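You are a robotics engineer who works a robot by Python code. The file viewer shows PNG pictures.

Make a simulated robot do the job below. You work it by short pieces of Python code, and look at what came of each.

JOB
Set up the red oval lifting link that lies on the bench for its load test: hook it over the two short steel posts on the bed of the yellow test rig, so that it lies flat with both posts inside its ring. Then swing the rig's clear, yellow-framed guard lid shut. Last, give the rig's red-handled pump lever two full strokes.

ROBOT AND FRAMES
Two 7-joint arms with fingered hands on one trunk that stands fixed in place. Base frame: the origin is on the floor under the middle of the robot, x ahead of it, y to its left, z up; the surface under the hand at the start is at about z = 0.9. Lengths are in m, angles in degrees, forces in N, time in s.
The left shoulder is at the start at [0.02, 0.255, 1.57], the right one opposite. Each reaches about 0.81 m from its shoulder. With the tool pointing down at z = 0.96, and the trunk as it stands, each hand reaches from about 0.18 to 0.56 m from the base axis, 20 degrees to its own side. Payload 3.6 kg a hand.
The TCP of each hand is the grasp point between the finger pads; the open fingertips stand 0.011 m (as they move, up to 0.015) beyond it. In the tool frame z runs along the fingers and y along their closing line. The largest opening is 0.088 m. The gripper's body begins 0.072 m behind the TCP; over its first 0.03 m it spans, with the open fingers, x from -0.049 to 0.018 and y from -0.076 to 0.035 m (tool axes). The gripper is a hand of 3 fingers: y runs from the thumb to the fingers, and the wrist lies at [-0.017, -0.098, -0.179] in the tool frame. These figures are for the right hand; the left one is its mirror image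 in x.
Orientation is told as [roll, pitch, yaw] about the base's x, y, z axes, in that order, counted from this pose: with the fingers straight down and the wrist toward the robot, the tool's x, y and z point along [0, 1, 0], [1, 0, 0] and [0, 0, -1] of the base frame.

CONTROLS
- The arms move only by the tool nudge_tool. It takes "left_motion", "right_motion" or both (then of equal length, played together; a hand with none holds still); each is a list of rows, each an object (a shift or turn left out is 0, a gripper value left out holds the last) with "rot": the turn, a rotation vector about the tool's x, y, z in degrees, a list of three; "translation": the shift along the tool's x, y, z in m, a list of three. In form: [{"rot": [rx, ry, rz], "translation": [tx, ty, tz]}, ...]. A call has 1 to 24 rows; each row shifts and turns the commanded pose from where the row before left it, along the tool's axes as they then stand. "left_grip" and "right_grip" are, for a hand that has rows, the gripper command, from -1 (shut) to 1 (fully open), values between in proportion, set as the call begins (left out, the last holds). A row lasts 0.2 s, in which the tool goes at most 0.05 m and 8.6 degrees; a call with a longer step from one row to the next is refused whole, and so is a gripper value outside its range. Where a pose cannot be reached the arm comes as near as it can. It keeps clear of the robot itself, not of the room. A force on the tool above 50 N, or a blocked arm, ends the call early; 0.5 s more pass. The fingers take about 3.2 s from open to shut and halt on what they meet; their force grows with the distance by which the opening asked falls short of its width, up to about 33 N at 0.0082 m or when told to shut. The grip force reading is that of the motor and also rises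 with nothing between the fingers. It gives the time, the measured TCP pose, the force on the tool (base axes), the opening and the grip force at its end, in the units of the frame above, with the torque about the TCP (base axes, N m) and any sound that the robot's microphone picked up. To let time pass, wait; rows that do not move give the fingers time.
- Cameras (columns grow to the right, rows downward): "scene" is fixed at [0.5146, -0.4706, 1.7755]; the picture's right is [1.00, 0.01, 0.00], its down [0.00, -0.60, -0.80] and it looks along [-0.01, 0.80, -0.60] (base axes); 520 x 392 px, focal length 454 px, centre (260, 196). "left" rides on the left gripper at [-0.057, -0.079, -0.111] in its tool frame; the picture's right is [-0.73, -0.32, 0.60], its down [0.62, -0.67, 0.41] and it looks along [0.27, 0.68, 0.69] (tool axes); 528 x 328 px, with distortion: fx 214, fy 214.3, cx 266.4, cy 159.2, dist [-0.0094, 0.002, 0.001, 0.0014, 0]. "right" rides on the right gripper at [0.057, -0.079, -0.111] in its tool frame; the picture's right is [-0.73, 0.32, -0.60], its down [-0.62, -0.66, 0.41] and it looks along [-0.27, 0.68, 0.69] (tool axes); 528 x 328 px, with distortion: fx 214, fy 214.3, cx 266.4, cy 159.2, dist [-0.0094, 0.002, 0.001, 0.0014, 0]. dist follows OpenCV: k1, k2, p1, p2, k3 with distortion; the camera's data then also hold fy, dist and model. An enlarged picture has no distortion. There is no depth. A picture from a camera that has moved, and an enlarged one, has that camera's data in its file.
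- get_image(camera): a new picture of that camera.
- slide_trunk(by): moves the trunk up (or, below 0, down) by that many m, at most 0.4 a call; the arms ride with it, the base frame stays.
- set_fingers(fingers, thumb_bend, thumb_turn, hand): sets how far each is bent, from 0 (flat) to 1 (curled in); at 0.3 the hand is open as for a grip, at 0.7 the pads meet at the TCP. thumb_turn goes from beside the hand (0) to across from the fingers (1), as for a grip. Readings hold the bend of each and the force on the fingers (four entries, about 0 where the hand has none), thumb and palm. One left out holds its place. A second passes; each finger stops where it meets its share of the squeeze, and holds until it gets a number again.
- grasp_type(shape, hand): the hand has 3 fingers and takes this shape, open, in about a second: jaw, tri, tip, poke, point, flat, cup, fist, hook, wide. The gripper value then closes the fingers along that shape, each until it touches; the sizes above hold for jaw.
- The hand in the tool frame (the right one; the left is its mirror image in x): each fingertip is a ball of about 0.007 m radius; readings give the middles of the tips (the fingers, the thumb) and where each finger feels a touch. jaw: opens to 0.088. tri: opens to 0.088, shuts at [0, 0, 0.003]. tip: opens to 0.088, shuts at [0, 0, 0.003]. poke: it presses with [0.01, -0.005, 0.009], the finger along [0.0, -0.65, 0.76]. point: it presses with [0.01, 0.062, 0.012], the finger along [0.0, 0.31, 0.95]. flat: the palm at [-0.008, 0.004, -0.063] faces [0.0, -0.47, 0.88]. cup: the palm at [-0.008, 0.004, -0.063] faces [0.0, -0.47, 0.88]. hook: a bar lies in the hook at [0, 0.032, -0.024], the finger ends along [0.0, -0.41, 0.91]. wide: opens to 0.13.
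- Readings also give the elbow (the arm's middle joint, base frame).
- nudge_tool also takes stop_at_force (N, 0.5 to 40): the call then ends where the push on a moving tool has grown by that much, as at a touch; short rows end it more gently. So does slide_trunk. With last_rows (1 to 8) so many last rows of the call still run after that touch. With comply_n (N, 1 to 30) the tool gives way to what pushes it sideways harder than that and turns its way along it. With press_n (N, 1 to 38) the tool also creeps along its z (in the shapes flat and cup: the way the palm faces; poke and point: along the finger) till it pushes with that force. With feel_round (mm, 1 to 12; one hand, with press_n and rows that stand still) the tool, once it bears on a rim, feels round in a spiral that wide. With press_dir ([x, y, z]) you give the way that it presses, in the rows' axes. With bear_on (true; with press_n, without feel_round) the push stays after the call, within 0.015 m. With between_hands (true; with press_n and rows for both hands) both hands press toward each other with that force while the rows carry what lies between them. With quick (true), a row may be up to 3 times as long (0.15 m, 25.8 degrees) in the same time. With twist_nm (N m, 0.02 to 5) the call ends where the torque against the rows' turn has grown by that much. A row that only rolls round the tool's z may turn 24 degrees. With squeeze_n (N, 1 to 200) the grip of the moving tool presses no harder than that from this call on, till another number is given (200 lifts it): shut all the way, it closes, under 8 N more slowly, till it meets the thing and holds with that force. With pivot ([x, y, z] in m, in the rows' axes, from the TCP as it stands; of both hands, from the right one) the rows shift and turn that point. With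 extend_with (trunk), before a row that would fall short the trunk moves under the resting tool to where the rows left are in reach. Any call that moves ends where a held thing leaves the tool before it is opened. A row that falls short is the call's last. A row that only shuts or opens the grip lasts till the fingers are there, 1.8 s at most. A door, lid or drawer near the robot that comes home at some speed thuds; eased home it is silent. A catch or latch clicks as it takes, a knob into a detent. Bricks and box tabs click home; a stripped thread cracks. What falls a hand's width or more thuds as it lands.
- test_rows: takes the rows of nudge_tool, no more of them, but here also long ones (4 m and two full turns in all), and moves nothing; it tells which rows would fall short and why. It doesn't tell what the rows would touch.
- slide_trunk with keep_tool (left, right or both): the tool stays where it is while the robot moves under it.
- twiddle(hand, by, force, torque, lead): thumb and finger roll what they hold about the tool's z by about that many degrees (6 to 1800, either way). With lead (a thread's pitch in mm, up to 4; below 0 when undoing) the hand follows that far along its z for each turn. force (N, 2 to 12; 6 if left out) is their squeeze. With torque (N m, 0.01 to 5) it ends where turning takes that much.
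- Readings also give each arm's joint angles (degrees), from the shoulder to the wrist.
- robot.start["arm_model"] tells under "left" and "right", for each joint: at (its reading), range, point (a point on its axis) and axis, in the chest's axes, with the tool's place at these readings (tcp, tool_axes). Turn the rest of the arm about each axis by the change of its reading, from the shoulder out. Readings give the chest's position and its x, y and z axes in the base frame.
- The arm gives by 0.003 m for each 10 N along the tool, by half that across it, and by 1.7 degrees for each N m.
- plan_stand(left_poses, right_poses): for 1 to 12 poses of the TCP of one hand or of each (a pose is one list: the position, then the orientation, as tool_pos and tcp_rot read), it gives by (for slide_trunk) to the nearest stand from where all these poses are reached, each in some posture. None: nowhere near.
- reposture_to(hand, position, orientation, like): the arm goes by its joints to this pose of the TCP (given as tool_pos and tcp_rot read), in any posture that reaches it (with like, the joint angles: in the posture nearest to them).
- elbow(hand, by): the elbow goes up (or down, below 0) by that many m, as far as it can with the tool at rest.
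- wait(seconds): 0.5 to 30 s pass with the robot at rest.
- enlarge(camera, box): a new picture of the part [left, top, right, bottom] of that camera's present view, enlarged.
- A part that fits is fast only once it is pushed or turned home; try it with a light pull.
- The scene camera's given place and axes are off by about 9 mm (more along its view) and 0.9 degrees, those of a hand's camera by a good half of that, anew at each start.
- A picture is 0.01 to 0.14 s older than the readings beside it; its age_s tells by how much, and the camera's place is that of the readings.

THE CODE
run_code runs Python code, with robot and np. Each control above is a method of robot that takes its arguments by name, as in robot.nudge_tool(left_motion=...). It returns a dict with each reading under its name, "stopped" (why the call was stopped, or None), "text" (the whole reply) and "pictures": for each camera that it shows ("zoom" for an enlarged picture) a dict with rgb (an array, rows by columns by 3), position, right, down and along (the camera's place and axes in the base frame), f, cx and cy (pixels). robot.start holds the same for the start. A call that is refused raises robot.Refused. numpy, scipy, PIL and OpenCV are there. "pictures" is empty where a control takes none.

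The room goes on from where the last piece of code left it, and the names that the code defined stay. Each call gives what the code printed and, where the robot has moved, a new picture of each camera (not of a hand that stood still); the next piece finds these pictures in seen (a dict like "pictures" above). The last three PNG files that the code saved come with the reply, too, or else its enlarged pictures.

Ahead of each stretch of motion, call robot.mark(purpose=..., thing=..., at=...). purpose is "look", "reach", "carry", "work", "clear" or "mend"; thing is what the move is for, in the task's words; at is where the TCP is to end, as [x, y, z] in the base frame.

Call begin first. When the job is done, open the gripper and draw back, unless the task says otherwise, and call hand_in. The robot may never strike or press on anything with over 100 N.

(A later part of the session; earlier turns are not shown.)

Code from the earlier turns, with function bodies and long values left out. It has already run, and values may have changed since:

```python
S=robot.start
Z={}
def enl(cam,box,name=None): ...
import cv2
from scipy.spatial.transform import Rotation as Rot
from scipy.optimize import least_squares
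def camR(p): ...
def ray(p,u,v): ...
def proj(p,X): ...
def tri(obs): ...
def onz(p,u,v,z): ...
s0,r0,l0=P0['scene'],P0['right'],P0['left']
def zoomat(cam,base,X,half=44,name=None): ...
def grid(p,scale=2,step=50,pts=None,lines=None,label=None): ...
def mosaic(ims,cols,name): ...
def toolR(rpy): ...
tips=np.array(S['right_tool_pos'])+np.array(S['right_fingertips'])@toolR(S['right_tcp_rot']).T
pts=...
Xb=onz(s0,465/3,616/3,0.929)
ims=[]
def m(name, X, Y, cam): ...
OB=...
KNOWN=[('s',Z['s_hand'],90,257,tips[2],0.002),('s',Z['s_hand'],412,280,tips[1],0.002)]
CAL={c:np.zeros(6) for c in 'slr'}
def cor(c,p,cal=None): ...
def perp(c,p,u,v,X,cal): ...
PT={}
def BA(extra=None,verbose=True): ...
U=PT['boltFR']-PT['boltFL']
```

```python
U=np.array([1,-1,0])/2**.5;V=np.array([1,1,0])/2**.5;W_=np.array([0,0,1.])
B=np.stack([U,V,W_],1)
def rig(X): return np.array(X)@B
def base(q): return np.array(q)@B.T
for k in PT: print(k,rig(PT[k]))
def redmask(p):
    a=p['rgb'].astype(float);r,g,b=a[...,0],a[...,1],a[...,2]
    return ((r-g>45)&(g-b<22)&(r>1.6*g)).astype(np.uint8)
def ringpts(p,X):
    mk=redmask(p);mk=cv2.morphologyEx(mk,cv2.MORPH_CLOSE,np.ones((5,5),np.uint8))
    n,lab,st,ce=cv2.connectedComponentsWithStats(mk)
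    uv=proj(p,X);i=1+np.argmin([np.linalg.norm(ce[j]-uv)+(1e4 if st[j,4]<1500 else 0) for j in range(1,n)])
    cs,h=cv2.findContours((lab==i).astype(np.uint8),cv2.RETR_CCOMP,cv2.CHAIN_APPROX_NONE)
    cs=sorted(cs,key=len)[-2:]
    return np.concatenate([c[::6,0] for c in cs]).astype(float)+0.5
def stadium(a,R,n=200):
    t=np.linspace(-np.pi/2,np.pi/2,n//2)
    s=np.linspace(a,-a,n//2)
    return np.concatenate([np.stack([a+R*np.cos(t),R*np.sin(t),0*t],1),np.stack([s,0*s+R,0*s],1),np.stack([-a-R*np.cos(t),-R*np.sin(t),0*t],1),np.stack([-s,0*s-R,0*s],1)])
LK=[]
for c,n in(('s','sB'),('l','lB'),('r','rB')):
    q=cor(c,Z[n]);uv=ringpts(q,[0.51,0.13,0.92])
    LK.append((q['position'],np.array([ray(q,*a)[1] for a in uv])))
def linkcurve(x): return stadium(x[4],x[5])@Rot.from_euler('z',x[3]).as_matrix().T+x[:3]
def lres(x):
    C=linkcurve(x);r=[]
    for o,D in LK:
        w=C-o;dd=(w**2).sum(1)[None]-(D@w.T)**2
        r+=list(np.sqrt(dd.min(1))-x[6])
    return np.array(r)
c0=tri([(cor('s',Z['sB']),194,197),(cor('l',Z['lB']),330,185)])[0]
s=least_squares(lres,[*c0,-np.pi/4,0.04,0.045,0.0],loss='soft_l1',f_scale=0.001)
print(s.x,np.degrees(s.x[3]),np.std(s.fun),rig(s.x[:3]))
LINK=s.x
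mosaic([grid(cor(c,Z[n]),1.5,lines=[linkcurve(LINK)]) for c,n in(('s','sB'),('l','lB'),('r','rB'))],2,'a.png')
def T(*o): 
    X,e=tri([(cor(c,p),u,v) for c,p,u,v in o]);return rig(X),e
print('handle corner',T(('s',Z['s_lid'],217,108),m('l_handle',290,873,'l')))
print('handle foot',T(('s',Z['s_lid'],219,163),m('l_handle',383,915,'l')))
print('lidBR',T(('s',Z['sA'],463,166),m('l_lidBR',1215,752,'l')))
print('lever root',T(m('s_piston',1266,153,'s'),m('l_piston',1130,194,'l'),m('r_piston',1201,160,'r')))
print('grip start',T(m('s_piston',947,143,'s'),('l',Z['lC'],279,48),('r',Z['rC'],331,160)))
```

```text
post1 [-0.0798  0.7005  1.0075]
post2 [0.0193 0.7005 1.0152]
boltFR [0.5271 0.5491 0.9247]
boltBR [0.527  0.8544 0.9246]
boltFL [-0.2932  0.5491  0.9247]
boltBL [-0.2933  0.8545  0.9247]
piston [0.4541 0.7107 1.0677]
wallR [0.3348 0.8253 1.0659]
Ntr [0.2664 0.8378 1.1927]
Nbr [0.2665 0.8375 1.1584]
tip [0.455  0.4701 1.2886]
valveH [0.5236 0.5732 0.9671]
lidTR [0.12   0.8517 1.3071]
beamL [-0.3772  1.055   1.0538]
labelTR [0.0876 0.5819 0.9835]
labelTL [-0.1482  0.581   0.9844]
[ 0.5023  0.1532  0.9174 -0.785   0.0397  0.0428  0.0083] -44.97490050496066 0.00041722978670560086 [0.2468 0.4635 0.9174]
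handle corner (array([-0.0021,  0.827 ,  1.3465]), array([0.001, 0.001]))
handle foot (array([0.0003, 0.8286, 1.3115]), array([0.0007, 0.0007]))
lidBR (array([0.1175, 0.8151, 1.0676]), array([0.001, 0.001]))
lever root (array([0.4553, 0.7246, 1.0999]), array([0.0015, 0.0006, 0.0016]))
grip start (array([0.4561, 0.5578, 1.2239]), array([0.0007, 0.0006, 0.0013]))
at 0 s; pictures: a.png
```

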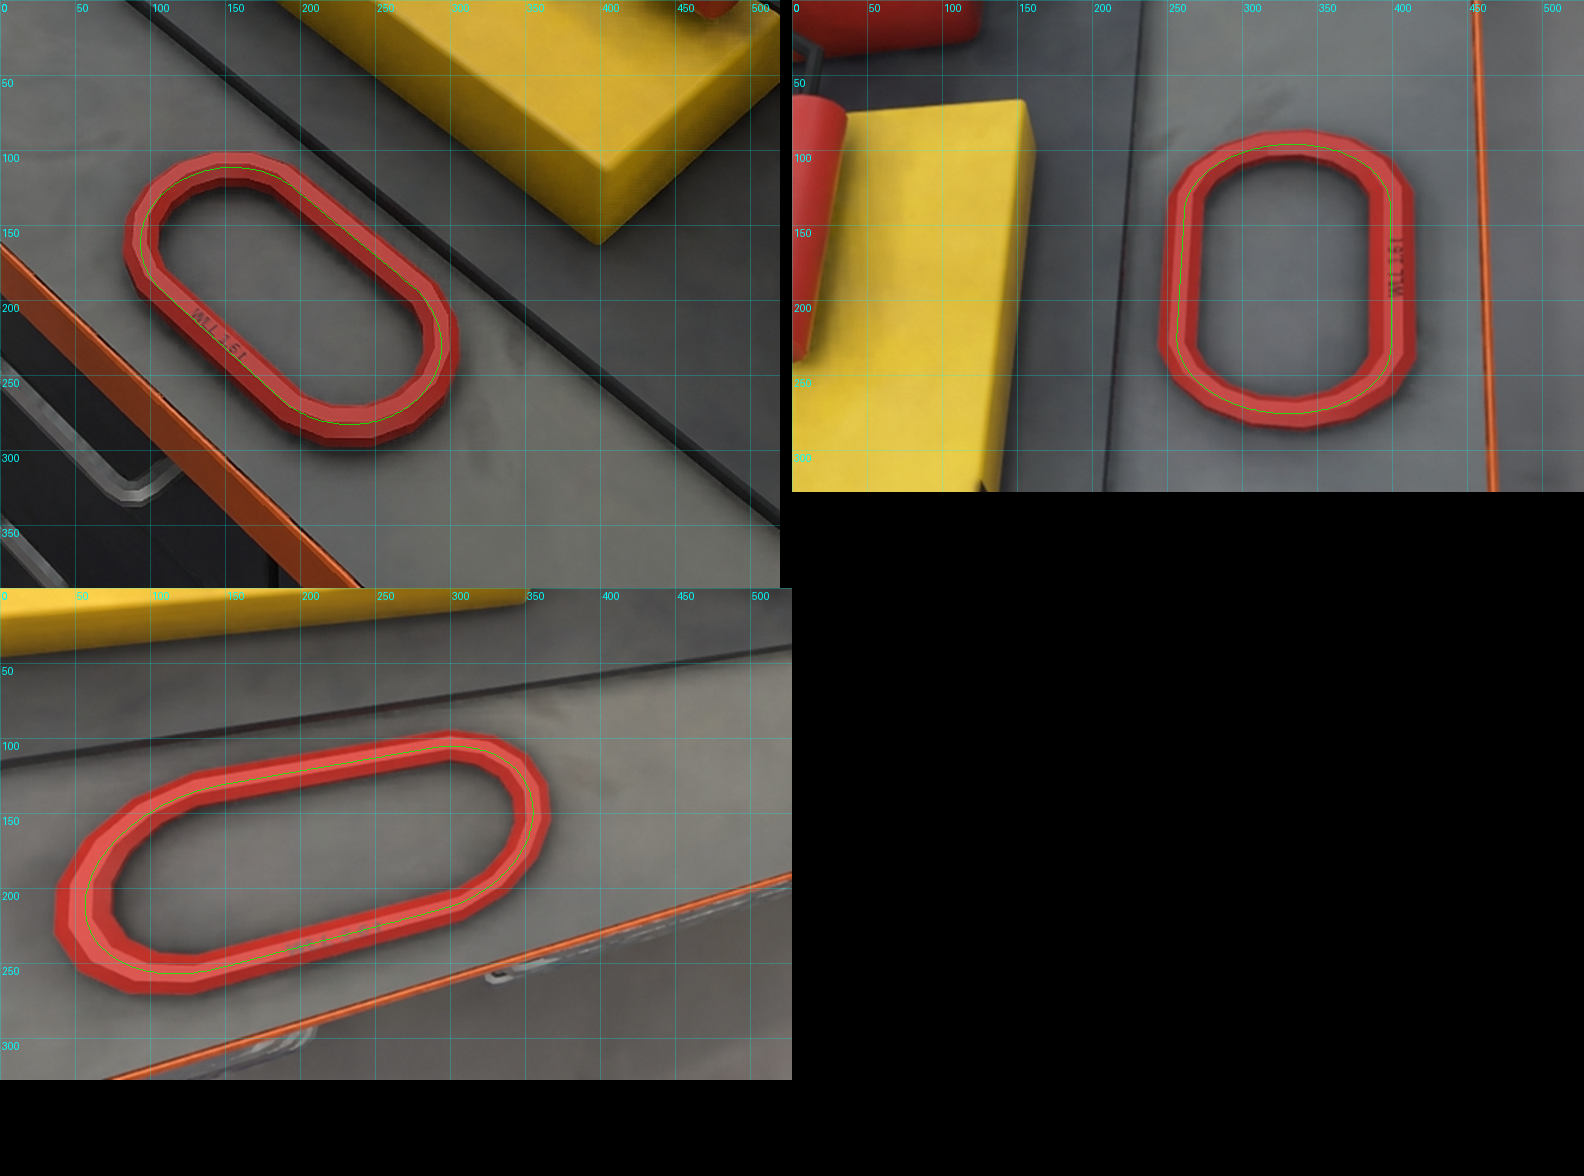

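```python
R0=toolR([0,0,0])
def rpy(R): return Rot.from_matrix(R@R0.T).as_euler('xyz',degrees=True)
def pose(p,R): return [float(a) for a in p]+[float(a) for a in rpy(R)]
def rot(axis,deg): return Rot.from_rotvec(np.array(axis)*np.radians(deg)).as_matrix()
R45=toolR([0,0,45])
def Rt(t): return rot(U,t)@R45   # tool z leaned toward +V by t
print(Rt(30)[:,2])
# plate edge, bench edge, handle left
for u,v in((100,5),(300,170),(500,335)): print('plate edge',rig(onz(cor('s',Z['sB']),u,v,0.918)))
for u,v in((232,10),(220,180),(209,320)): print('plate edge L',rig(onz(cor('l',Z['lB']),u,v,0.918)))
print('plate corner',rig(onz(cor('s',Z['s_boltFL']),335/1.5,305/1.5,0.918)),rig(onz(cor('s',Z['s_boltFL']),336/1.5,323/1.5,0.909)))
print('bench edge',rig(onz(cor('l',Z['lB']),461,160,0.909)))
def onv(p,u,v,vv):
    o,d=ray(p,u,v);return o+d*(vv-o@V)/(d@V)
def onu(p,u,v,uu):
    o,d=ray(p,u,v);return o+d*(uu-o@U)/(d@U)
print('handle',rig(onv(cor('s',Z['s_lid']),78,70,0.829)),rig(onv(cor('s',Z['s_lid']),150,83,0.83)),rig(onv(cor('s',Z['s_lid']),222,125,0.829)))
Lp=[pose([0.5023,0.1532,0.917],R45),pose(base([-0.03,0.7005,0.99]),R45),pose(base([-0.065,0.83,1.35]),Rt(20)),pose(base([-0.065,0.53,1.036]),Rt(45))]
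print(robot.plan_stand(left_poses=Lp))
for P in Lp: print(robot.plan_stand(left_poses=[P])['text'])
```

```text
[ 0.3536  0.3536 -0.866 ]
plate edge [0.0682 0.5343 0.918 ]
plate edge [0.2873 0.5317 0.918 ]
plate edge [0.4635 0.5296 0.918 ]
plate edge L [0.4317 0.5348 0.918 ]
plate edge L [0.2475 0.5335 0.918 ]
plate edge L [0.1163 0.5333 0.918 ]
plate corner [-0.3065  0.5339  0.918 ] [-0.3083  0.5338  0.909 ]
bench edge [0.2715 0.3866 0.909 ]
handle [-0.125   0.829   1.3368] [-0.061   0.83    1.3458] [0.0015 0.829  1.3371]
{'stopped': None, 'text': 'by: -0.2', 'by': -0.2, 'pictures': {}}
by: -0.3
by: -0.2
by: -0.1
by: -0.1
at 0 s; pictures: scene
```

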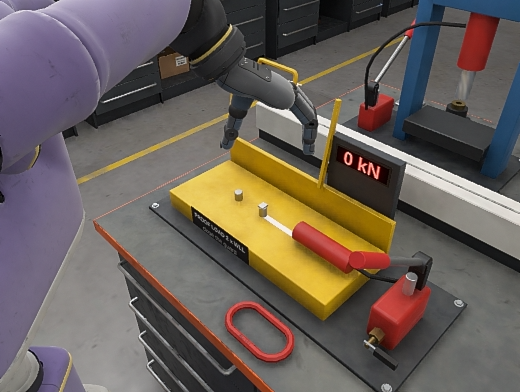

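```python
AM=S['arm_model']
def fk(side,q,st,dz=0):
    a=AM[side];R=np.eye(3);t=np.zeros(3);P=[]
    for i in range(7):
        ax=np.array(a['axis'][i]);ax=ax/np.linalg.norm(ax);p=np.array(a['point'][i])
        P.append(R@p+t)
        Ri=cv2.Rodrigues(ax*np.radians(q[i]-a['at'][i]))[0]
        t=R@(p-Ri@p)+t;R=R@Ri
    C=np.array(st['chest axes']).T;c=np.array(st['chest position'])+[0,0,dz]
    return C@(R@np.array(a['tcp'])+t)+c,C@R@np.array(a['tool_axes']).T,np.array(P)@C.T+c
def ik(side,p,R,q0,st,dz=0,w=2e-5):
    rg=np.array(AM[side]['range'])
    def f(q):
        a,b,_=fk(side,q,st,dz)
        return np.concatenate([a-p,0.2*Rot.from_matrix(b@R.T).as_rotvec(),w*(q-q0)])
    s=least_squares(f,np.clip(q0,rg[:,0]+1,rg[:,1]-1),bounds=(rg[:,0],rg[:,1]))
    return s.x,np.linalg.norm(s.fun[:6])
print(fk('left',S['left_joint angles'],S)[:2])
for dz in(-0.2,-0.25):
    q=np.array(S['left_joint angles'])
    for P in Lp:
        q,e=ik('left',np.array(P[:3]),toolR(P[3:]),q,S,dz);print(dz,q.round(0),round(e,4),fk('left',q,S,dz)[2][[3,5]].ravel())
PIV=np.array([0.4553,0.741,1.088])
def lev(a,r=0.285): return base(PIV+r*np.array([0,-np.cos(np.radians(a)),np.sin(np.radians(a))]))
print(lev(36.5),lev(0),lev(-15))
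# candidate: hand from the right side, closing line across the lever
for name,Rg in {'yaw135 down':toolR([0,0,135]),'side':rot(V,60)@toolR([0,0,135]),'end-on, fingers on top':Rt(90),'end-on 45 from right':rot(W_,40)@Rt(90),'handshake':rot(U,-40)@rot(V,90)@Rt(90)}.items():
    Ps=[pose(lev(a),rot(U,-a)@Rg) for a in(36.5,15,-10)]
    print(name,(B.T@Rg).round(2).T.tolist(),robot.plan_stand(right_poses=Ps)['text'])
    q=np.array(S['right_joint angles'])
    for P in Ps:
        q,e=ik('right',np.array(P[:3]),toolR(P[3:]),q,S,-0.22);print('  ',q.round(0),round(e,4),fk('right',q,S,-0.22)[2][[3,5]].ravel())
```

```text
(array([0.3425, 0.4565, 1.5293]), array([[-0.0007,  1.    ,  0.0039],
       [ 1.    ,  0.0007,  0.0009],
       [ 0.0009,  0.0039, -1.    ]]))
-0.2 [ 27.   4. -40.  75. -16. -88.  81.] 0.0 [0.1839 0.2614 1.1031 0.4213 0.0959 1.096 ]
-0.2 [ 15.  45. -11.  89.  17. -73.  55.] 0.0 [0.1041 0.474  1.1614 0.3931 0.4592 1.169 ]
-0.2 [ 60.  54. -13.  78.  18. -85.  30.] 0.0 [0.1994 0.5036 1.3012 0.4208 0.5365 1.4847]
-0.2 [  -6.   60.  -47.  127.  -47. -100.  107.] 0.0 [0.0205 0.5149 1.1937 0.1786 0.2941 1.0934]
-0.25 [ 30.   6. -40.  84. -13. -97.  79.] 0.0 [0.1941 0.2717 1.06   0.4213 0.0959 1.096 ]
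-0.25 [ 16.  46.  -6.  94.  18. -81.  51.] 0.0 [0.1091 0.4764 1.116  0.3931 0.4592 1.169 ]
-0.25 [ 70.  50. -13.  73.  15. -89.  24.] 0.0 [0.2229 0.4913 1.2783 0.4208 0.5364 1.4847]
-0.25 [  -2.   66.  -48.  136.  -42. -105.  104.] 0.0 [0.0344 0.5322 1.173  0.1786 0.2941 1.0934]
[0.6839 0.04   1.2575] [0.6444 0.0005 1.088 ] [0.6513 0.0074 1.0142]
yaw135 down [[-0.0, -1.0, 0.0], [-1.0, 0.0, 0.0], [0.0, 0.0, -1.0]] by: None
   [ 102.  -11. -147.   14. -164.  -92.  -92.] 0.2176 [ 0.3223 -0.1784  1.3882  0.6007 -0.1023  1.4116]
   [  95.   -8. -147.   16. -164.  -84. -112.] 0.1471 [ 0.3283 -0.1949  1.3504  0.6091 -0.1278  1.3293]
   [  84.   -7. -147.   18. -164.  -66. -138.] 0.0956 [ 0.324  -0.2016  1.2923  0.5939 -0.1357  1.2108]
side [[-0.0, -1.0, 0.0], [-0.5, 0.0, 0.87], [-0.87, 0.0, -0.5]] by: None
   [  62.   -3.  -12.   51.  -90.   77. -172.] 0.2415 [ 0.3084 -0.2285  1.2292  0.58   -0.1744  1.3138]
   [  81.   -2. -135.   11. -140.  -91.  -95.] 0.16 [ 0.3248 -0.2231  1.2821  0.606  -0.1951  1.2192]
   [  74.   -2. -137.   11. -146.  -90. -131.] 0.1783 [ 0.3135 -0.2233  1.2433  0.5842 -0.1955  1.1446]
end-on, fingers on top [[-1.0, -0.0, -0.0], [-0.0, 0.0, 1.0], [0.0, 1.0, -0.0]] by: -0.5
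   [  79.   13.  -81.   58. -144.   -1. -139.] 0.0 [ 0.326  -0.2945  1.2946  0.5528 -0.1148  1.2854]
   [  55.   11.  -65.   51. -143.  -33. -163.] 0.0 [ 0.2808 -0.2891  1.1796  0.5229 -0.1447  1.1136]
   [  49.   -6.  -71.   11. -137.  -72. -162.] 0.0674 [ 0.2586 -0.191   1.1564  0.4788 -0.1335  0.9774]
end-on 45 from right [[-0.77, -0.64, -0.0], [-0.0, 0.0, 1.0], [-0.64, 0.77, -0.0]] by: None
   [  84.   -4. -120.   11. -137.  -57.  -85.] 0.0369 [ 0.3269 -0.2065  1.3044  0.61   -0.163   1.262 ]
   [  70.   -1. -114.   11. -127.  -72. -113.] 0.0465 [ 0.3094 -0.2205  1.2336  0.5765 -0.1901  1.126 ]
   [  58.   -1. -111.   11. -121.  -81. -138.] 0.1227 [ 0.2784 -0.2194  1.1757  0.5169 -0.1879  1.0145]
handshake [[-0.0, 0.64, 0.77], [1.0, 0.0, 0.0], [-0.0, 0.77, -0.64]] by: None
   [  97.  -23.  -91.   14. -121.   73.  -91.] 0.0302 [ 0.2939 -0.1044  1.3852  0.5403  0.0444  1.4165]
   [  86.    3.  -93.   63. -141.   70.  -52.] 0.0 [ 0.3325 -0.2407  1.3245  0.4998 -0.0058  1.2988]
   [  85.   -3. -137.   62. -164.   49.   18.] 0.0001 [ 0.3278 -0.2166  1.3018  0.4627 -0.0428  1.1136]
at 0 s; pictures: scene
```

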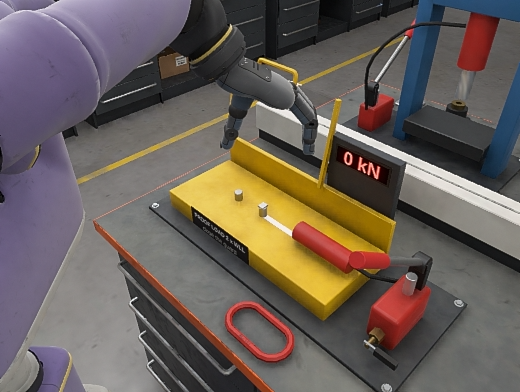

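```python
from scipy.spatial.transform import Slerp
from scipy.interpolate import CubicSpline, BSpline
ST=dict(S)
def upd(r,show=True,side='left'):
    ST.update({k:v for k,v in r.items() if k!='pictures'})
    if show:
        o='right' if side=='left' else 'left'
        print('\n'.join(l for l in r['text'].split('\n') if side=='both' or not l.startswith(o+'_')))
    return r
def cur(side): return np.array(ST[side+'_tool_pos']),toolR(ST[side+'_tcp_rot'])
def rows_from(poses,start):
    p,R=start;rows=[]
    for p2,R2 in poses:
        rows.append({'translation':[float(a) for a in R.T@(p2-p)],'rot':[float(a) for a in np.degrees(Rot.from_matrix(R.T@R2).as_rotvec())]})
        p,R=p2,R2
    return rows
def prof(n,a=2,b=3):
    v=np.minimum(1,np.minimum((np.arange(n)+1)/(a+1),(n-np.arange(n))/(b+1)));return np.cumsum(v)/v.sum()
def path(start,ctrl,R1,step=0.04,dstep=7,a=2,b=3,rr=(0,1)):
    P=np.array([start[0]]+[np.array(c,float) for c in ctrl]);k=min(2,len(P)-1)
    kn=np.concatenate([[0]*k,np.linspace(0,1,len(P)-k+1),[1]*k])
    Q=BSpline(kn,P,k)(np.linspace(0,1,400));L=np.concatenate([[0],np.cumsum(np.linalg.norm(np.diff(Q,axis=0),axis=1))])
    rv=Rot.from_matrix(start[1].T@R1).as_rotvec();ang=np.degrees(np.linalg.norm(rv))/(rr[1]-rr[0])
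    for n in range(1,60):
        s=prof(n,a,b);d=np.diff(np.concatenate([[0],s])).max()
        if d*L[-1]<=step and d*ang<=dstep: break
    return [(np.array([np.interp(x*L[-1],L,Q[:,i]) for i in range(3)]),start[1]@Rot.from_rotvec(rv*np.clip((x-rr[0])/(rr[1]-rr[0]),0,1)).as_matrix()) for x in s]
robot.mark(purpose='reach',thing='red oval lifting link',at=[0.502,0.153,0.917])
r=upd(robot.slide_trunk(by=-0.2,keep_tool='right'),side='both')
```

```text
t: 3.7
left_tool_pos: [0.3457, 0.4559, 1.3276]
left_tcp_rot: [-0.1, 0.2, -0.1]
left_contact_force: [0.6, -0.1, -0.2]
left_wrist_torque: [-0.01, 0.02, 0.01]
left_width: 0.0877
left_finger_force: 0.0
left_shape: jaw
left_bend: [0.3, 0.3, 0.97]
left_finger forces: [0.0, 0.0, 0.1, 0.1, 0.0, 0.0]
left_fingertips: [[-0.0098, 0.0512, 0.0029], [0.0099, 0.0503, 0.0031], [-0.0003, -0.0514, 0.0002]]
left_joint angles: [13.8, 71.5, 32.2, 123.4, 79.3, -104.5, 23.1]
left_elbow: [0.0682, 0.5556, 1.2934]
right_tool_pos: [0.5195, 0.0133, 1.4899]
right_tcp_rot: [-0.1, 0.1, 0.2]
right_contact_force: [0.5, -0.5, 0.1]
right_wrist_torque: [0.03, -0.02, -0.01]
right_width: 0.0878
right_finger_force: 0.1
right_shape: jaw
right_bend: [0.3, 0.3, 0.97]
right_finger forces: [0.1, 0.0, 0.0, 0.0, 0.1, 0.0]
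right_fingertips: [[0.0097, 0.0511, 0.0028], [-0.01, 0.0513, 0.0025], [0.0005, -0.0512, 0.001]]
right_joint angles: [125.5, 1.1, -83.7, 58.5, -95.6, 93.9, -123.0]
right_elbow: [0.285, -0.2298, 1.5471]
trunk travel left (down, up): [-0.511, 0.246]
chest position: [0.0106, 0.0031, 1.3688]
chest axes: [[0.9997, 0.0, -0.0229], [0.0, 1.0, -0.0014], [0.0229, 0.0014, 0.9997]]
at 4 s; pictures: scene, left
```

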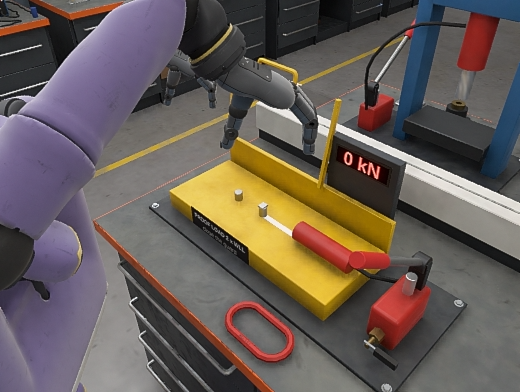

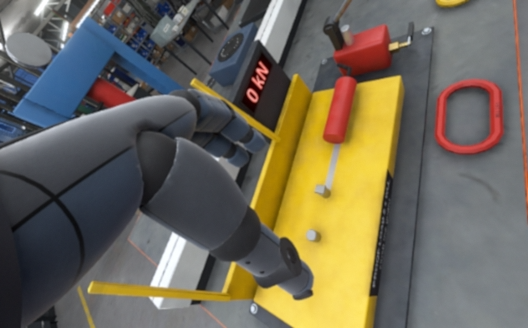

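```python
l1=seen['left'];ST1=dict(ST)
def zoomset(cam,basep,pts,tag,out,half=44):
    ims=[]
    for k,X in pts.items():
        p=zoomat(cam,cor(cam[0],basep),X,half=half,name=tag+'_'+k)
        ims.append(grid(cor(cam[0],p),1.5,label=tag+'_'+k,pts=list(PT.values())))
    mosaic(ims,2,out)
zoomset('left',l1,{'posts':(PT['post1']+PT['post2'])/2,'boltFR':PT['boltFR'],'piston':PT['piston'],'boltBL':PT['boltBL']},'l1','a.png')
zoomset('left',l1,{'N':PT['Nbr'],'label':PT['labelTR'],'labelL':PT['labelTL'],'lidTL':onz(l1,92,288,1.307)},'l1','b.png')
def tipsw(side,st=None):
    st=st or ST
    return np.array(st[side+'_tool_pos'])+np.array(st[side+'_fingertips'])@toolR(st[side+'_tcp_rot']).T
p=zoomat('scene',s0,np.array(ST['left_tool_pos'])+[0,0,.03],name='s1_lhand');tips1=tipsw('left')
grid(cor('s',p),3,pts=tips1).save('c.png')
```

```text
at 4 s; pictures: a.png, b.png, c.png
```

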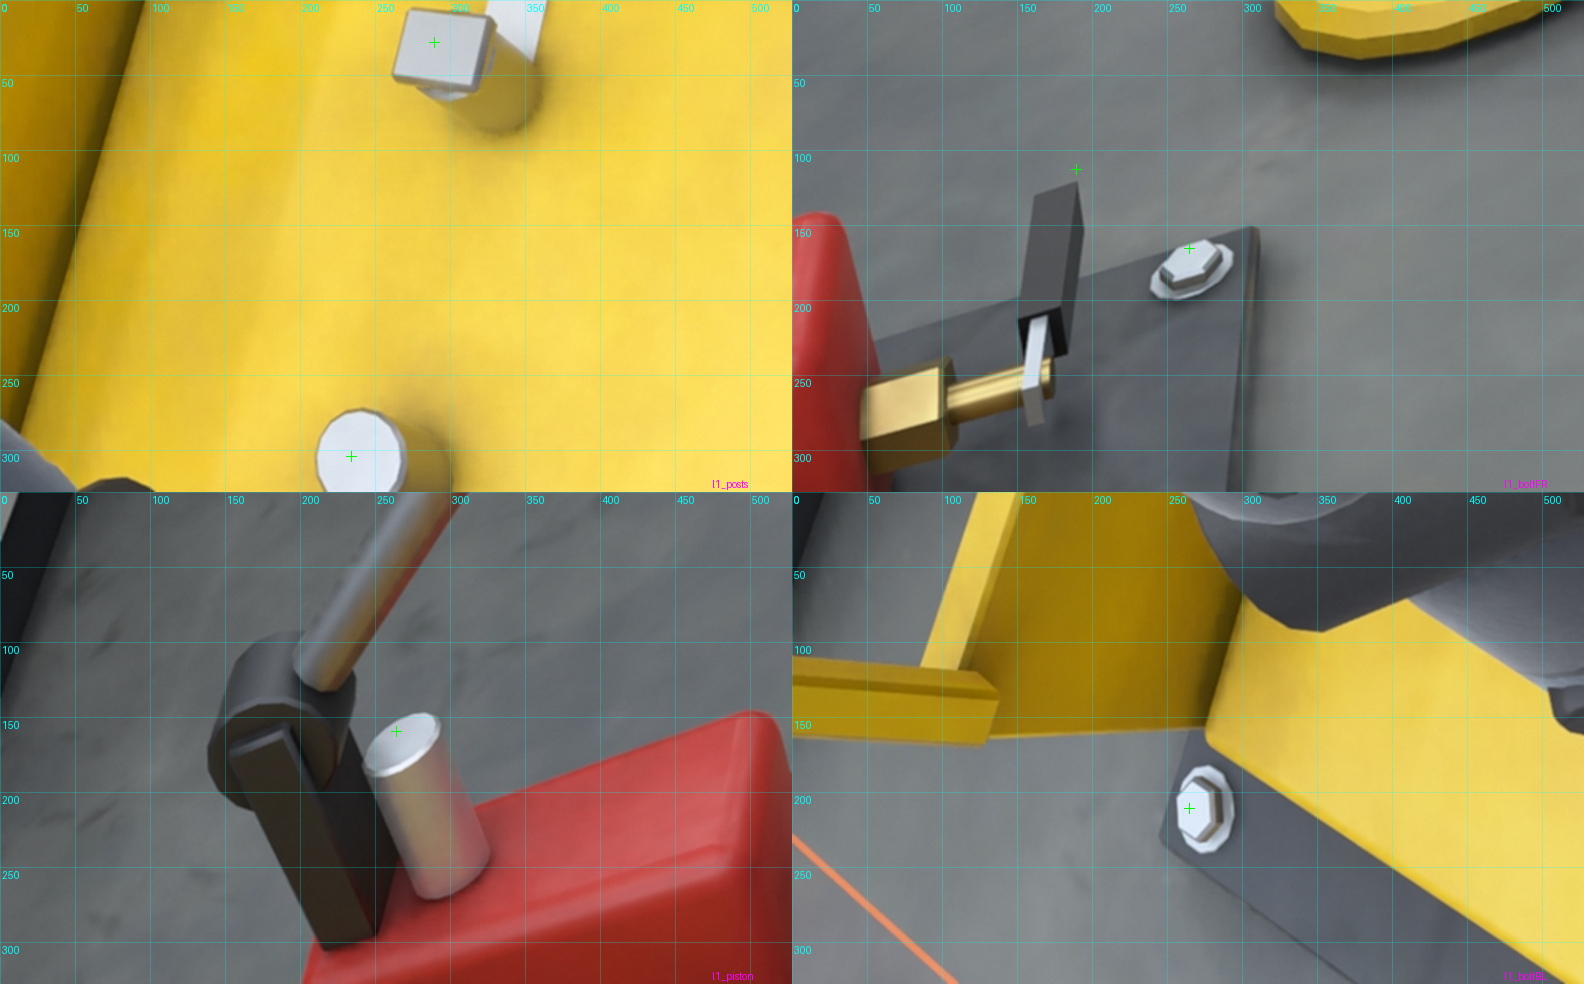

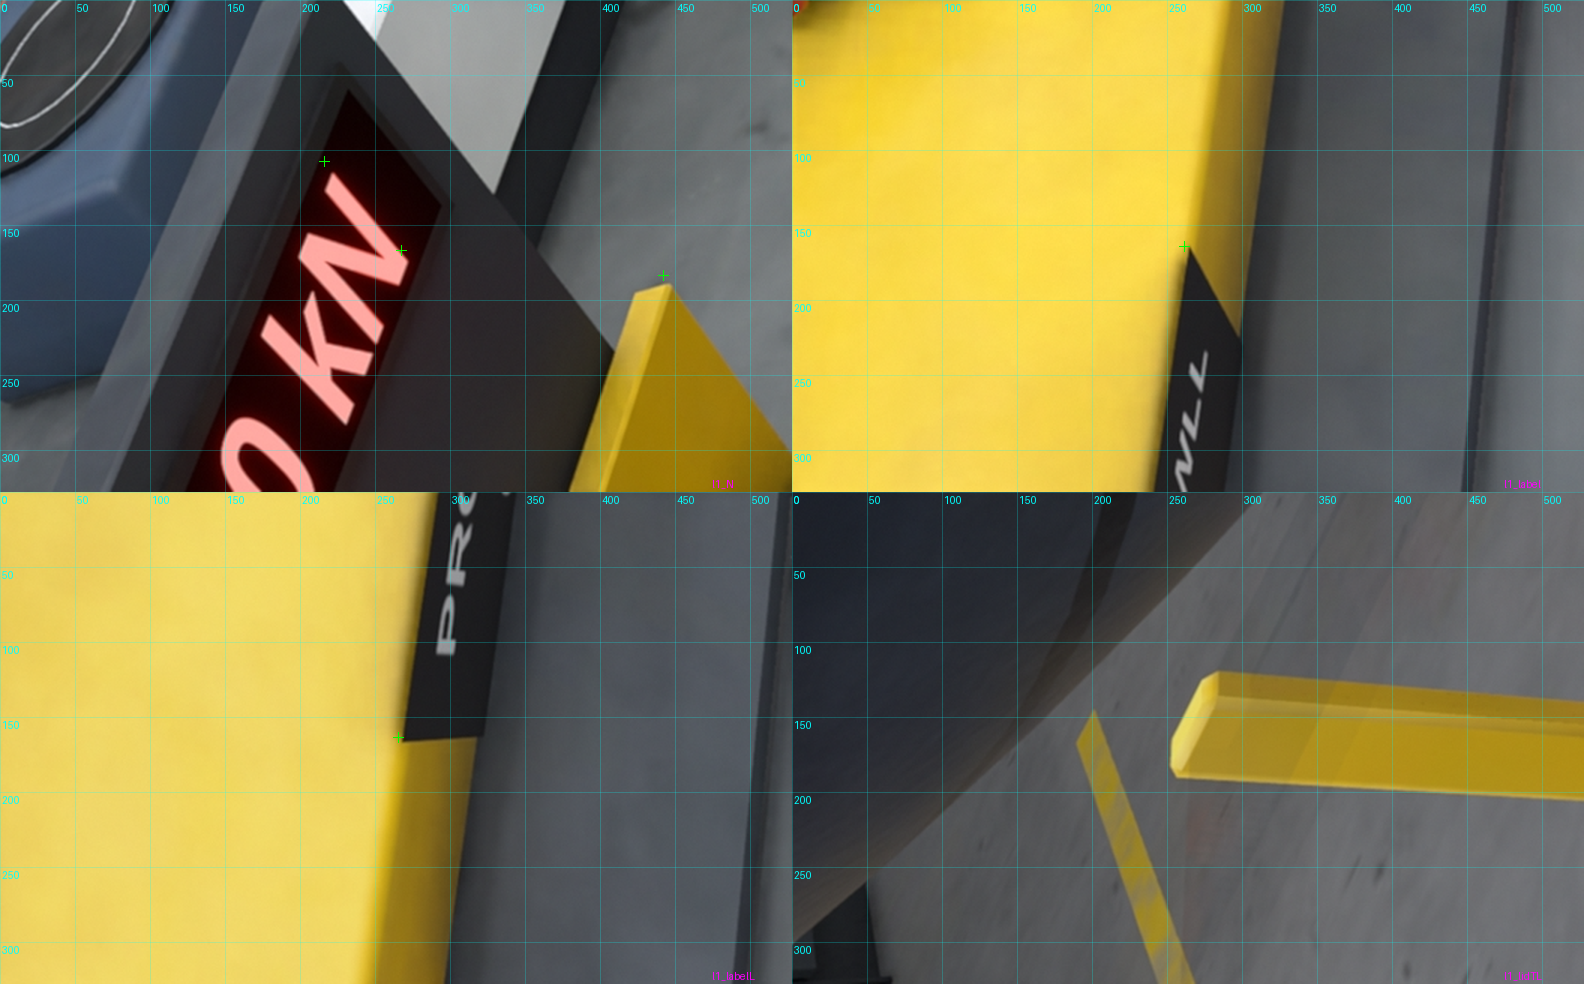

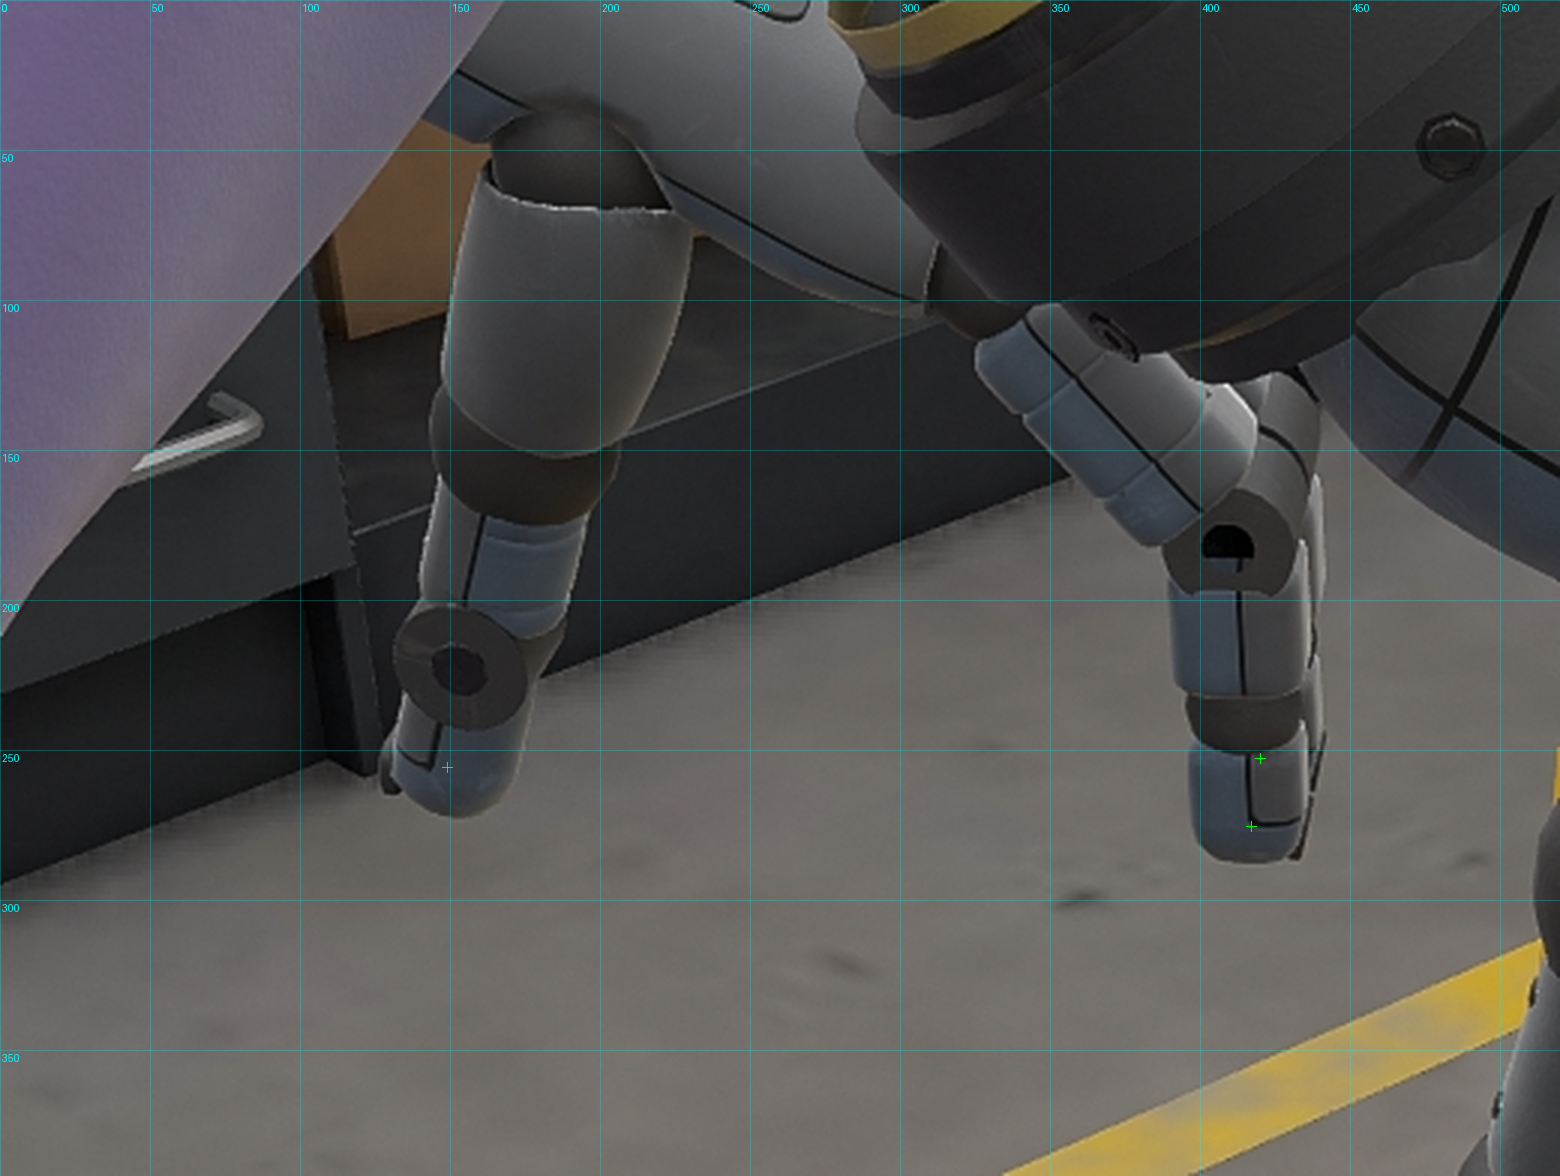

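```python
for k,o in {'post1':m('l1_posts',359,457,'l'),'post2':m('l1_posts',442,46,'l'),'boltFR':m('l1_boltFR',1190,260,'l'),'valveH':m('l1_boltFR',1077,181,'l'),'piston':m('l1_piston',401,742,'l'),'boltBL':m('l1_boltBL',1195,811,'l'),'Ntr':m('l1_N',333,173,'l'),'Nbr':m('l1_N',409,262,'l'),'wallR':m('l1_N',669,284,'l'),'labelTR':m('l1_label',1190,246,'l'),'labelTL':m('l1_labelL',403,742,'l')}.items(): OB[k].append(o)
OB['lidTL']=[m('l_lidTL',1177,244,'l'),m('l1_lidTL',1192,724,'l')]
KNOWN+=[('s',Z['s1_lhand'],153,254,tips1[2],0.002),('s',Z['s1_lhand'],414,272,tips1[0],0.002)]
BA()
for k in PT: print(k,rig(PT[k]))
LV=[('s','sB'),('l','lB'),('r','rB')]
def fitlink(views,x0):
    global LK
    LK=[]
    for c,n in views:
        q=cor(c,Z[n]);uv=ringpts(q,x0[:3])
        LK.append((q['position'],np.array([ray(q,*a)[1] for a in uv])))
    s=least_squares(lres,x0,loss='soft_l1',f_scale=0.001)
    print(s.x,np.degrees(s.x[3]),np.std(s.fun),rig(s.x[:3]));return s.x
zoomat('left',l1,LINK[:3],half=75,name='l1_link');LV.append(('l','l1_link'))
LINK=fitlink(LV,LINK)
hov=LINK[:3]+[0,0,0.06]-0.002*V
Pp=path(cur('left'),[hov+[-0.02,0.04,0.14],hov],R45)
rows=rows_from(Pp,cur('left'));print(len(rows),robot.test_rows(left_motion=rows)['text'])
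```

```text
cost 17.778658307729934
{'s': array([ 0.0031, -0.0031, -0.0174, -0.0124, -0.0083,  0.0005]), 'l': array([-0.0015,  0.0043,  0.0013,  0.0026, -0.0033, -0.0024]), 'r': array([ 0.0024, -0.0003,  0.003 , -0.0012,  0.0038,  0.0064])}
post1 [0.4385 0.557  0.9988] sd [0.0017 0.0028 0.0025] [np.float64(0.2), np.float64(0.7), np.float64(0.5)]
post2 [0.5095 0.4857 1.0064] sd [0.0017 0.0027 0.0024] [np.float64(0.2), np.float64(0.7), np.float64(0.5)]
boltFR [0.7653 0.0126 0.9138] sd [0.0022 0.0028 0.0026] [np.float64(0.2), np.float64(0.3), np.float64(0.6), np.float64(0.3)]
boltBR [0.9848 0.2316 0.9136] sd [0.0027 0.0032 0.0027] [np.float64(0.2), np.float64(1.1)]
boltFL [0.1759 0.6034 0.9137] sd [0.0018 0.0032 0.0027] [np.float64(0.1)]
boltBL [0.3953 0.8225 0.9138] sd [0.0022 0.0035 0.0027] [np.float64(0.6), np.float64(0.6)]
piston [0.8291 0.1811 1.0594] sd [0.002  0.0028 0.0022] [np.float64(0.1), np.float64(0.8), np.float64(0.7), np.float64(0.4)]
wallR [0.8259 0.3491 1.0572] sd [0.002  0.0029 0.0023] [np.float64(0.2), np.float64(0.2), np.float64(0.2), np.float64(0.2)]
Ntr [0.7858 0.4073 1.1863] sd [0.0018 0.0028 0.002 ] [np.float64(0.1), np.float64(0.9), np.float64(0.1), np.float64(0.5)]
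Nbr [0.7858 0.4071 1.1511] sd [0.0019 0.0028 0.0021] [np.float64(0.1), np.float64(1.2), np.float64(0.1), np.float64(0.7)]
tip [0.6568 0.0085 1.2848] sd [0.0015 0.0023 0.0018] [np.float64(0.0), np.float64(0.0)]
valveH [0.7801 0.0325 0.9571] sd [0.0021 0.0028 0.0025] [np.float64(0.1), np.float64(0.5), np.float64(0.2), np.float64(0.3)]
lidTR [0.691  0.5223 1.3028] sd [0.0025 0.0034 0.0028] [np.float64(0.3), np.float64(0.3)]
beamL [0.4804 1.0293 1.0424] sd [0.0035 0.0093 0.0072] [np.float64(0.1), np.float64(0.2)]
labelTR [0.4734 0.3508 0.9753] sd [0.0016 0.0026 0.0024] [np.float64(0.4), np.float64(2.5), np.float64(1.0)]
labelTL [0.3029 0.5208 0.9758] sd [0.0016 0.0028 0.0025] [np.float64(0.6), np.float64(1.6), np.float64(0.6)]
lidTL [0.4316 0.7894 1.3022] sd [0.0021 0.0031 0.0021] [np.float64(0.2), np.float64(0.1)]
post1 [-0.0838  0.7039  0.9988]
post2 [0.0168 0.7037 1.0064]
boltFR [0.5323 0.55   0.9138]
boltBR [0.5325 0.8601 0.9136]
boltFL [-0.3023  0.551   0.9137]
boltBL [-0.302   0.8611  0.9138]
piston [0.4582 0.7144 1.0594]
wallR [0.3372 0.8309 1.0572]
Ntr [0.2677 0.8436 1.1863]
Nbr [0.2678 0.8435 1.1511]
tip [0.4584 0.4705 1.2848]
valveH [0.5286 0.5746 0.9571]
lidTR [0.1193 0.8579 1.3028]
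beamL [-0.3881  1.0675  1.0424]
labelTR [0.0867 0.5828 0.9753]
labelTL [-0.1541  0.5825  0.9758]
lidTL [-0.253   0.8633  1.3022]
[ 0.5024  0.1526  0.9073 -0.7847  0.0402  0.0434  0.0085] -44.960082371560915 0.00044258347905815916 [0.2474 0.4631 0.9073]
16 every row is in reach
left fingertips at the last pose, as now bent (base frame): [[0.545, 0.181, 0.965], [0.531, 0.195, 0.965], [0.466, 0.115, 0.966]]
at 4 s; pictures: scene, 061_zoom.png
```

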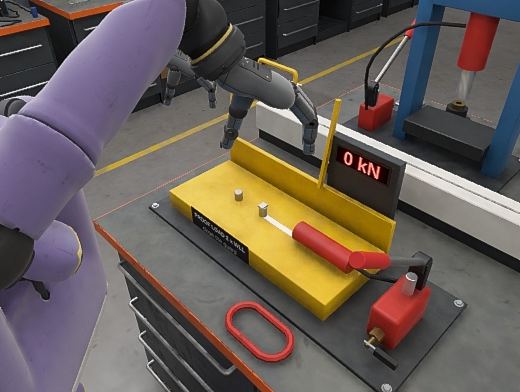

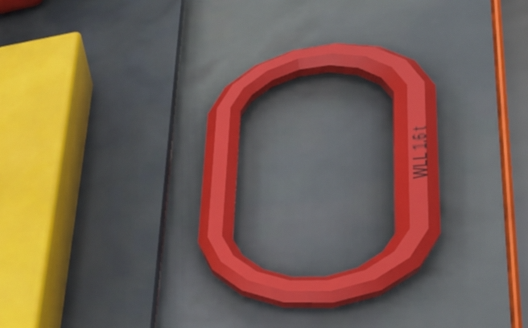

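```python
robot.mark(purpose='reach',thing='red oval lifting link',at=[0.502,0.153,0.908])
r=upd(robot.grasp_type(shape='wide',hand='left'))
Pp=path(cur('left'),[hov+[-0.02,0.04,0.14],hov],R45)
r=upd(robot.nudge_tool(left_motion=rows_from(Pp,cur('left')),left_grip=0.78))
```

```text
t: 4.6
left_tool_pos: [0.3459, 0.456, 1.3272]
left_tcp_rot: [-0.1, 0.2, -0.1]
left_contact_force: [0.1, 0.3, -0.1]
left_wrist_torque: [-0.03, -0.01, -0.01]
left_width: 0.1287
left_finger_force: 0.0
left_shape: wide
left_bend: [0.16, 0.0, 1.0]
left_finger forces: [0.0, 0.0, 0.0, 0.1, 0.1, 0.0]
left_fingertips: [[-0.0095, 0.0713, -0.0097], [0.0099, 0.0707, -0.0101], [0.0, -0.0715, -0.0121]]
left_joint angles: [13.8, 71.5, 32.2, 123.4, 79.2, -104.5, 23.1]
left_elbow: [0.0682, 0.5556, 1.2934]
trunk travel left (down, up): [-0.511, 0.246]
chest position: [0.0106, 0.0032, 1.3687]
chest axes: [[0.9997, 0.0, -0.023], [0.0, 1.0, -0.0015], [0.023, 0.0015, 0.9997]]
t: 9.2
left_tool_pos: [0.5015, 0.1512, 0.9691]
left_tcp_rot: [-0.1, -0.3, 44.9]
left_contact_force: [-0.6, 0.3, 0.2]
left_wrist_torque: [-0.02, -0.01, 0.01]
left_width: 0.1153
left_finger_force: 0.0
left_shape: wide
left_bend: [0.21, 0.0, 1.0]
left_finger forces: [0.0, 0.0, 0.0, 0.1, 0.0, 0.0]
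left_fingertips: [[-0.0099, 0.0648, -0.0061], [0.0095, 0.0647, -0.005], [0.0, -0.066, -0.0066]]
left_joint angles: [39.6, 15.7, -57.9, 87.4, 2.4, -100.5, 93.0]
left_elbow: [0.2336, 0.3148, 1.1364]
left joints allow a turn about the tool's z of: [180.0, -90.0]
trunk travel left (down, up): [-0.511, 0.246]
chest position: [0.0117, -0.0001, 1.3688]
chest axes: [[0.9997, 0.0, -0.0236], [0.0, 1.0, -0.0004], [0.0236, 0.0004, 0.9997]]
at 9 s; pictures: scene, left
```

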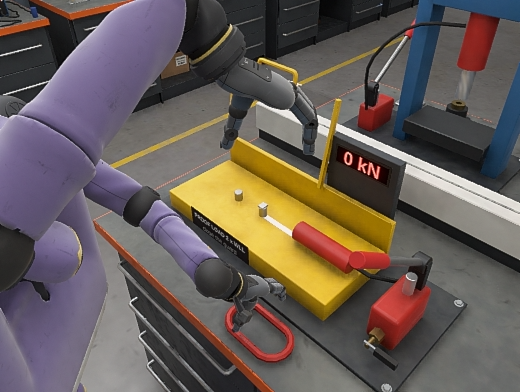

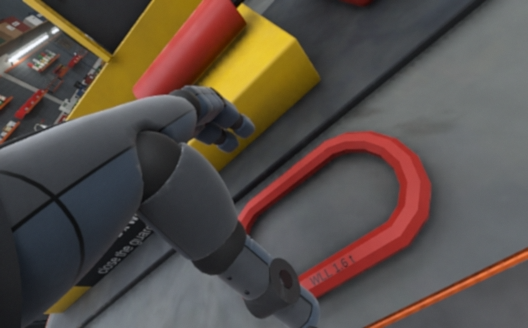

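```python
l2=seen['left'];ST2=dict(ST);tips2=tipsw('left')
r2=robot.get_image(camera='right')['pictures']['right']
def drop(t,z): return [[a,[a[0],a[1],z]] for a in t]
edge=[base([u,0.535,0.908]) for u in np.linspace(0.15,0.45,20)]
p=enl('left',[200,90,480,328],'l2_link')
grid(cor('l',p),3,lines=[linkcurve(LINK),edge]+drop(tips2,0.907),pts=tips2).save('a.png')
p=zoomat('scene',s0,LINK[:3]+[0,0,.04],half=50,name='s2_link')
grid(cor('s',p),3,lines=[linkcurve(LINK),edge]+drop(tips2,0.907),pts=tips2).save('b.png')
p=zoomat('right',r2,LINK[:3]+[0,0,.04],half=75,name='r2_link')
grid(cor('r',p),3,lines=[linkcurve(LINK),edge]+drop(tips2,0.907),pts=tips2).save('c.png')
```

```text
at 9 s; pictures: a.png, b.png, c.png
```

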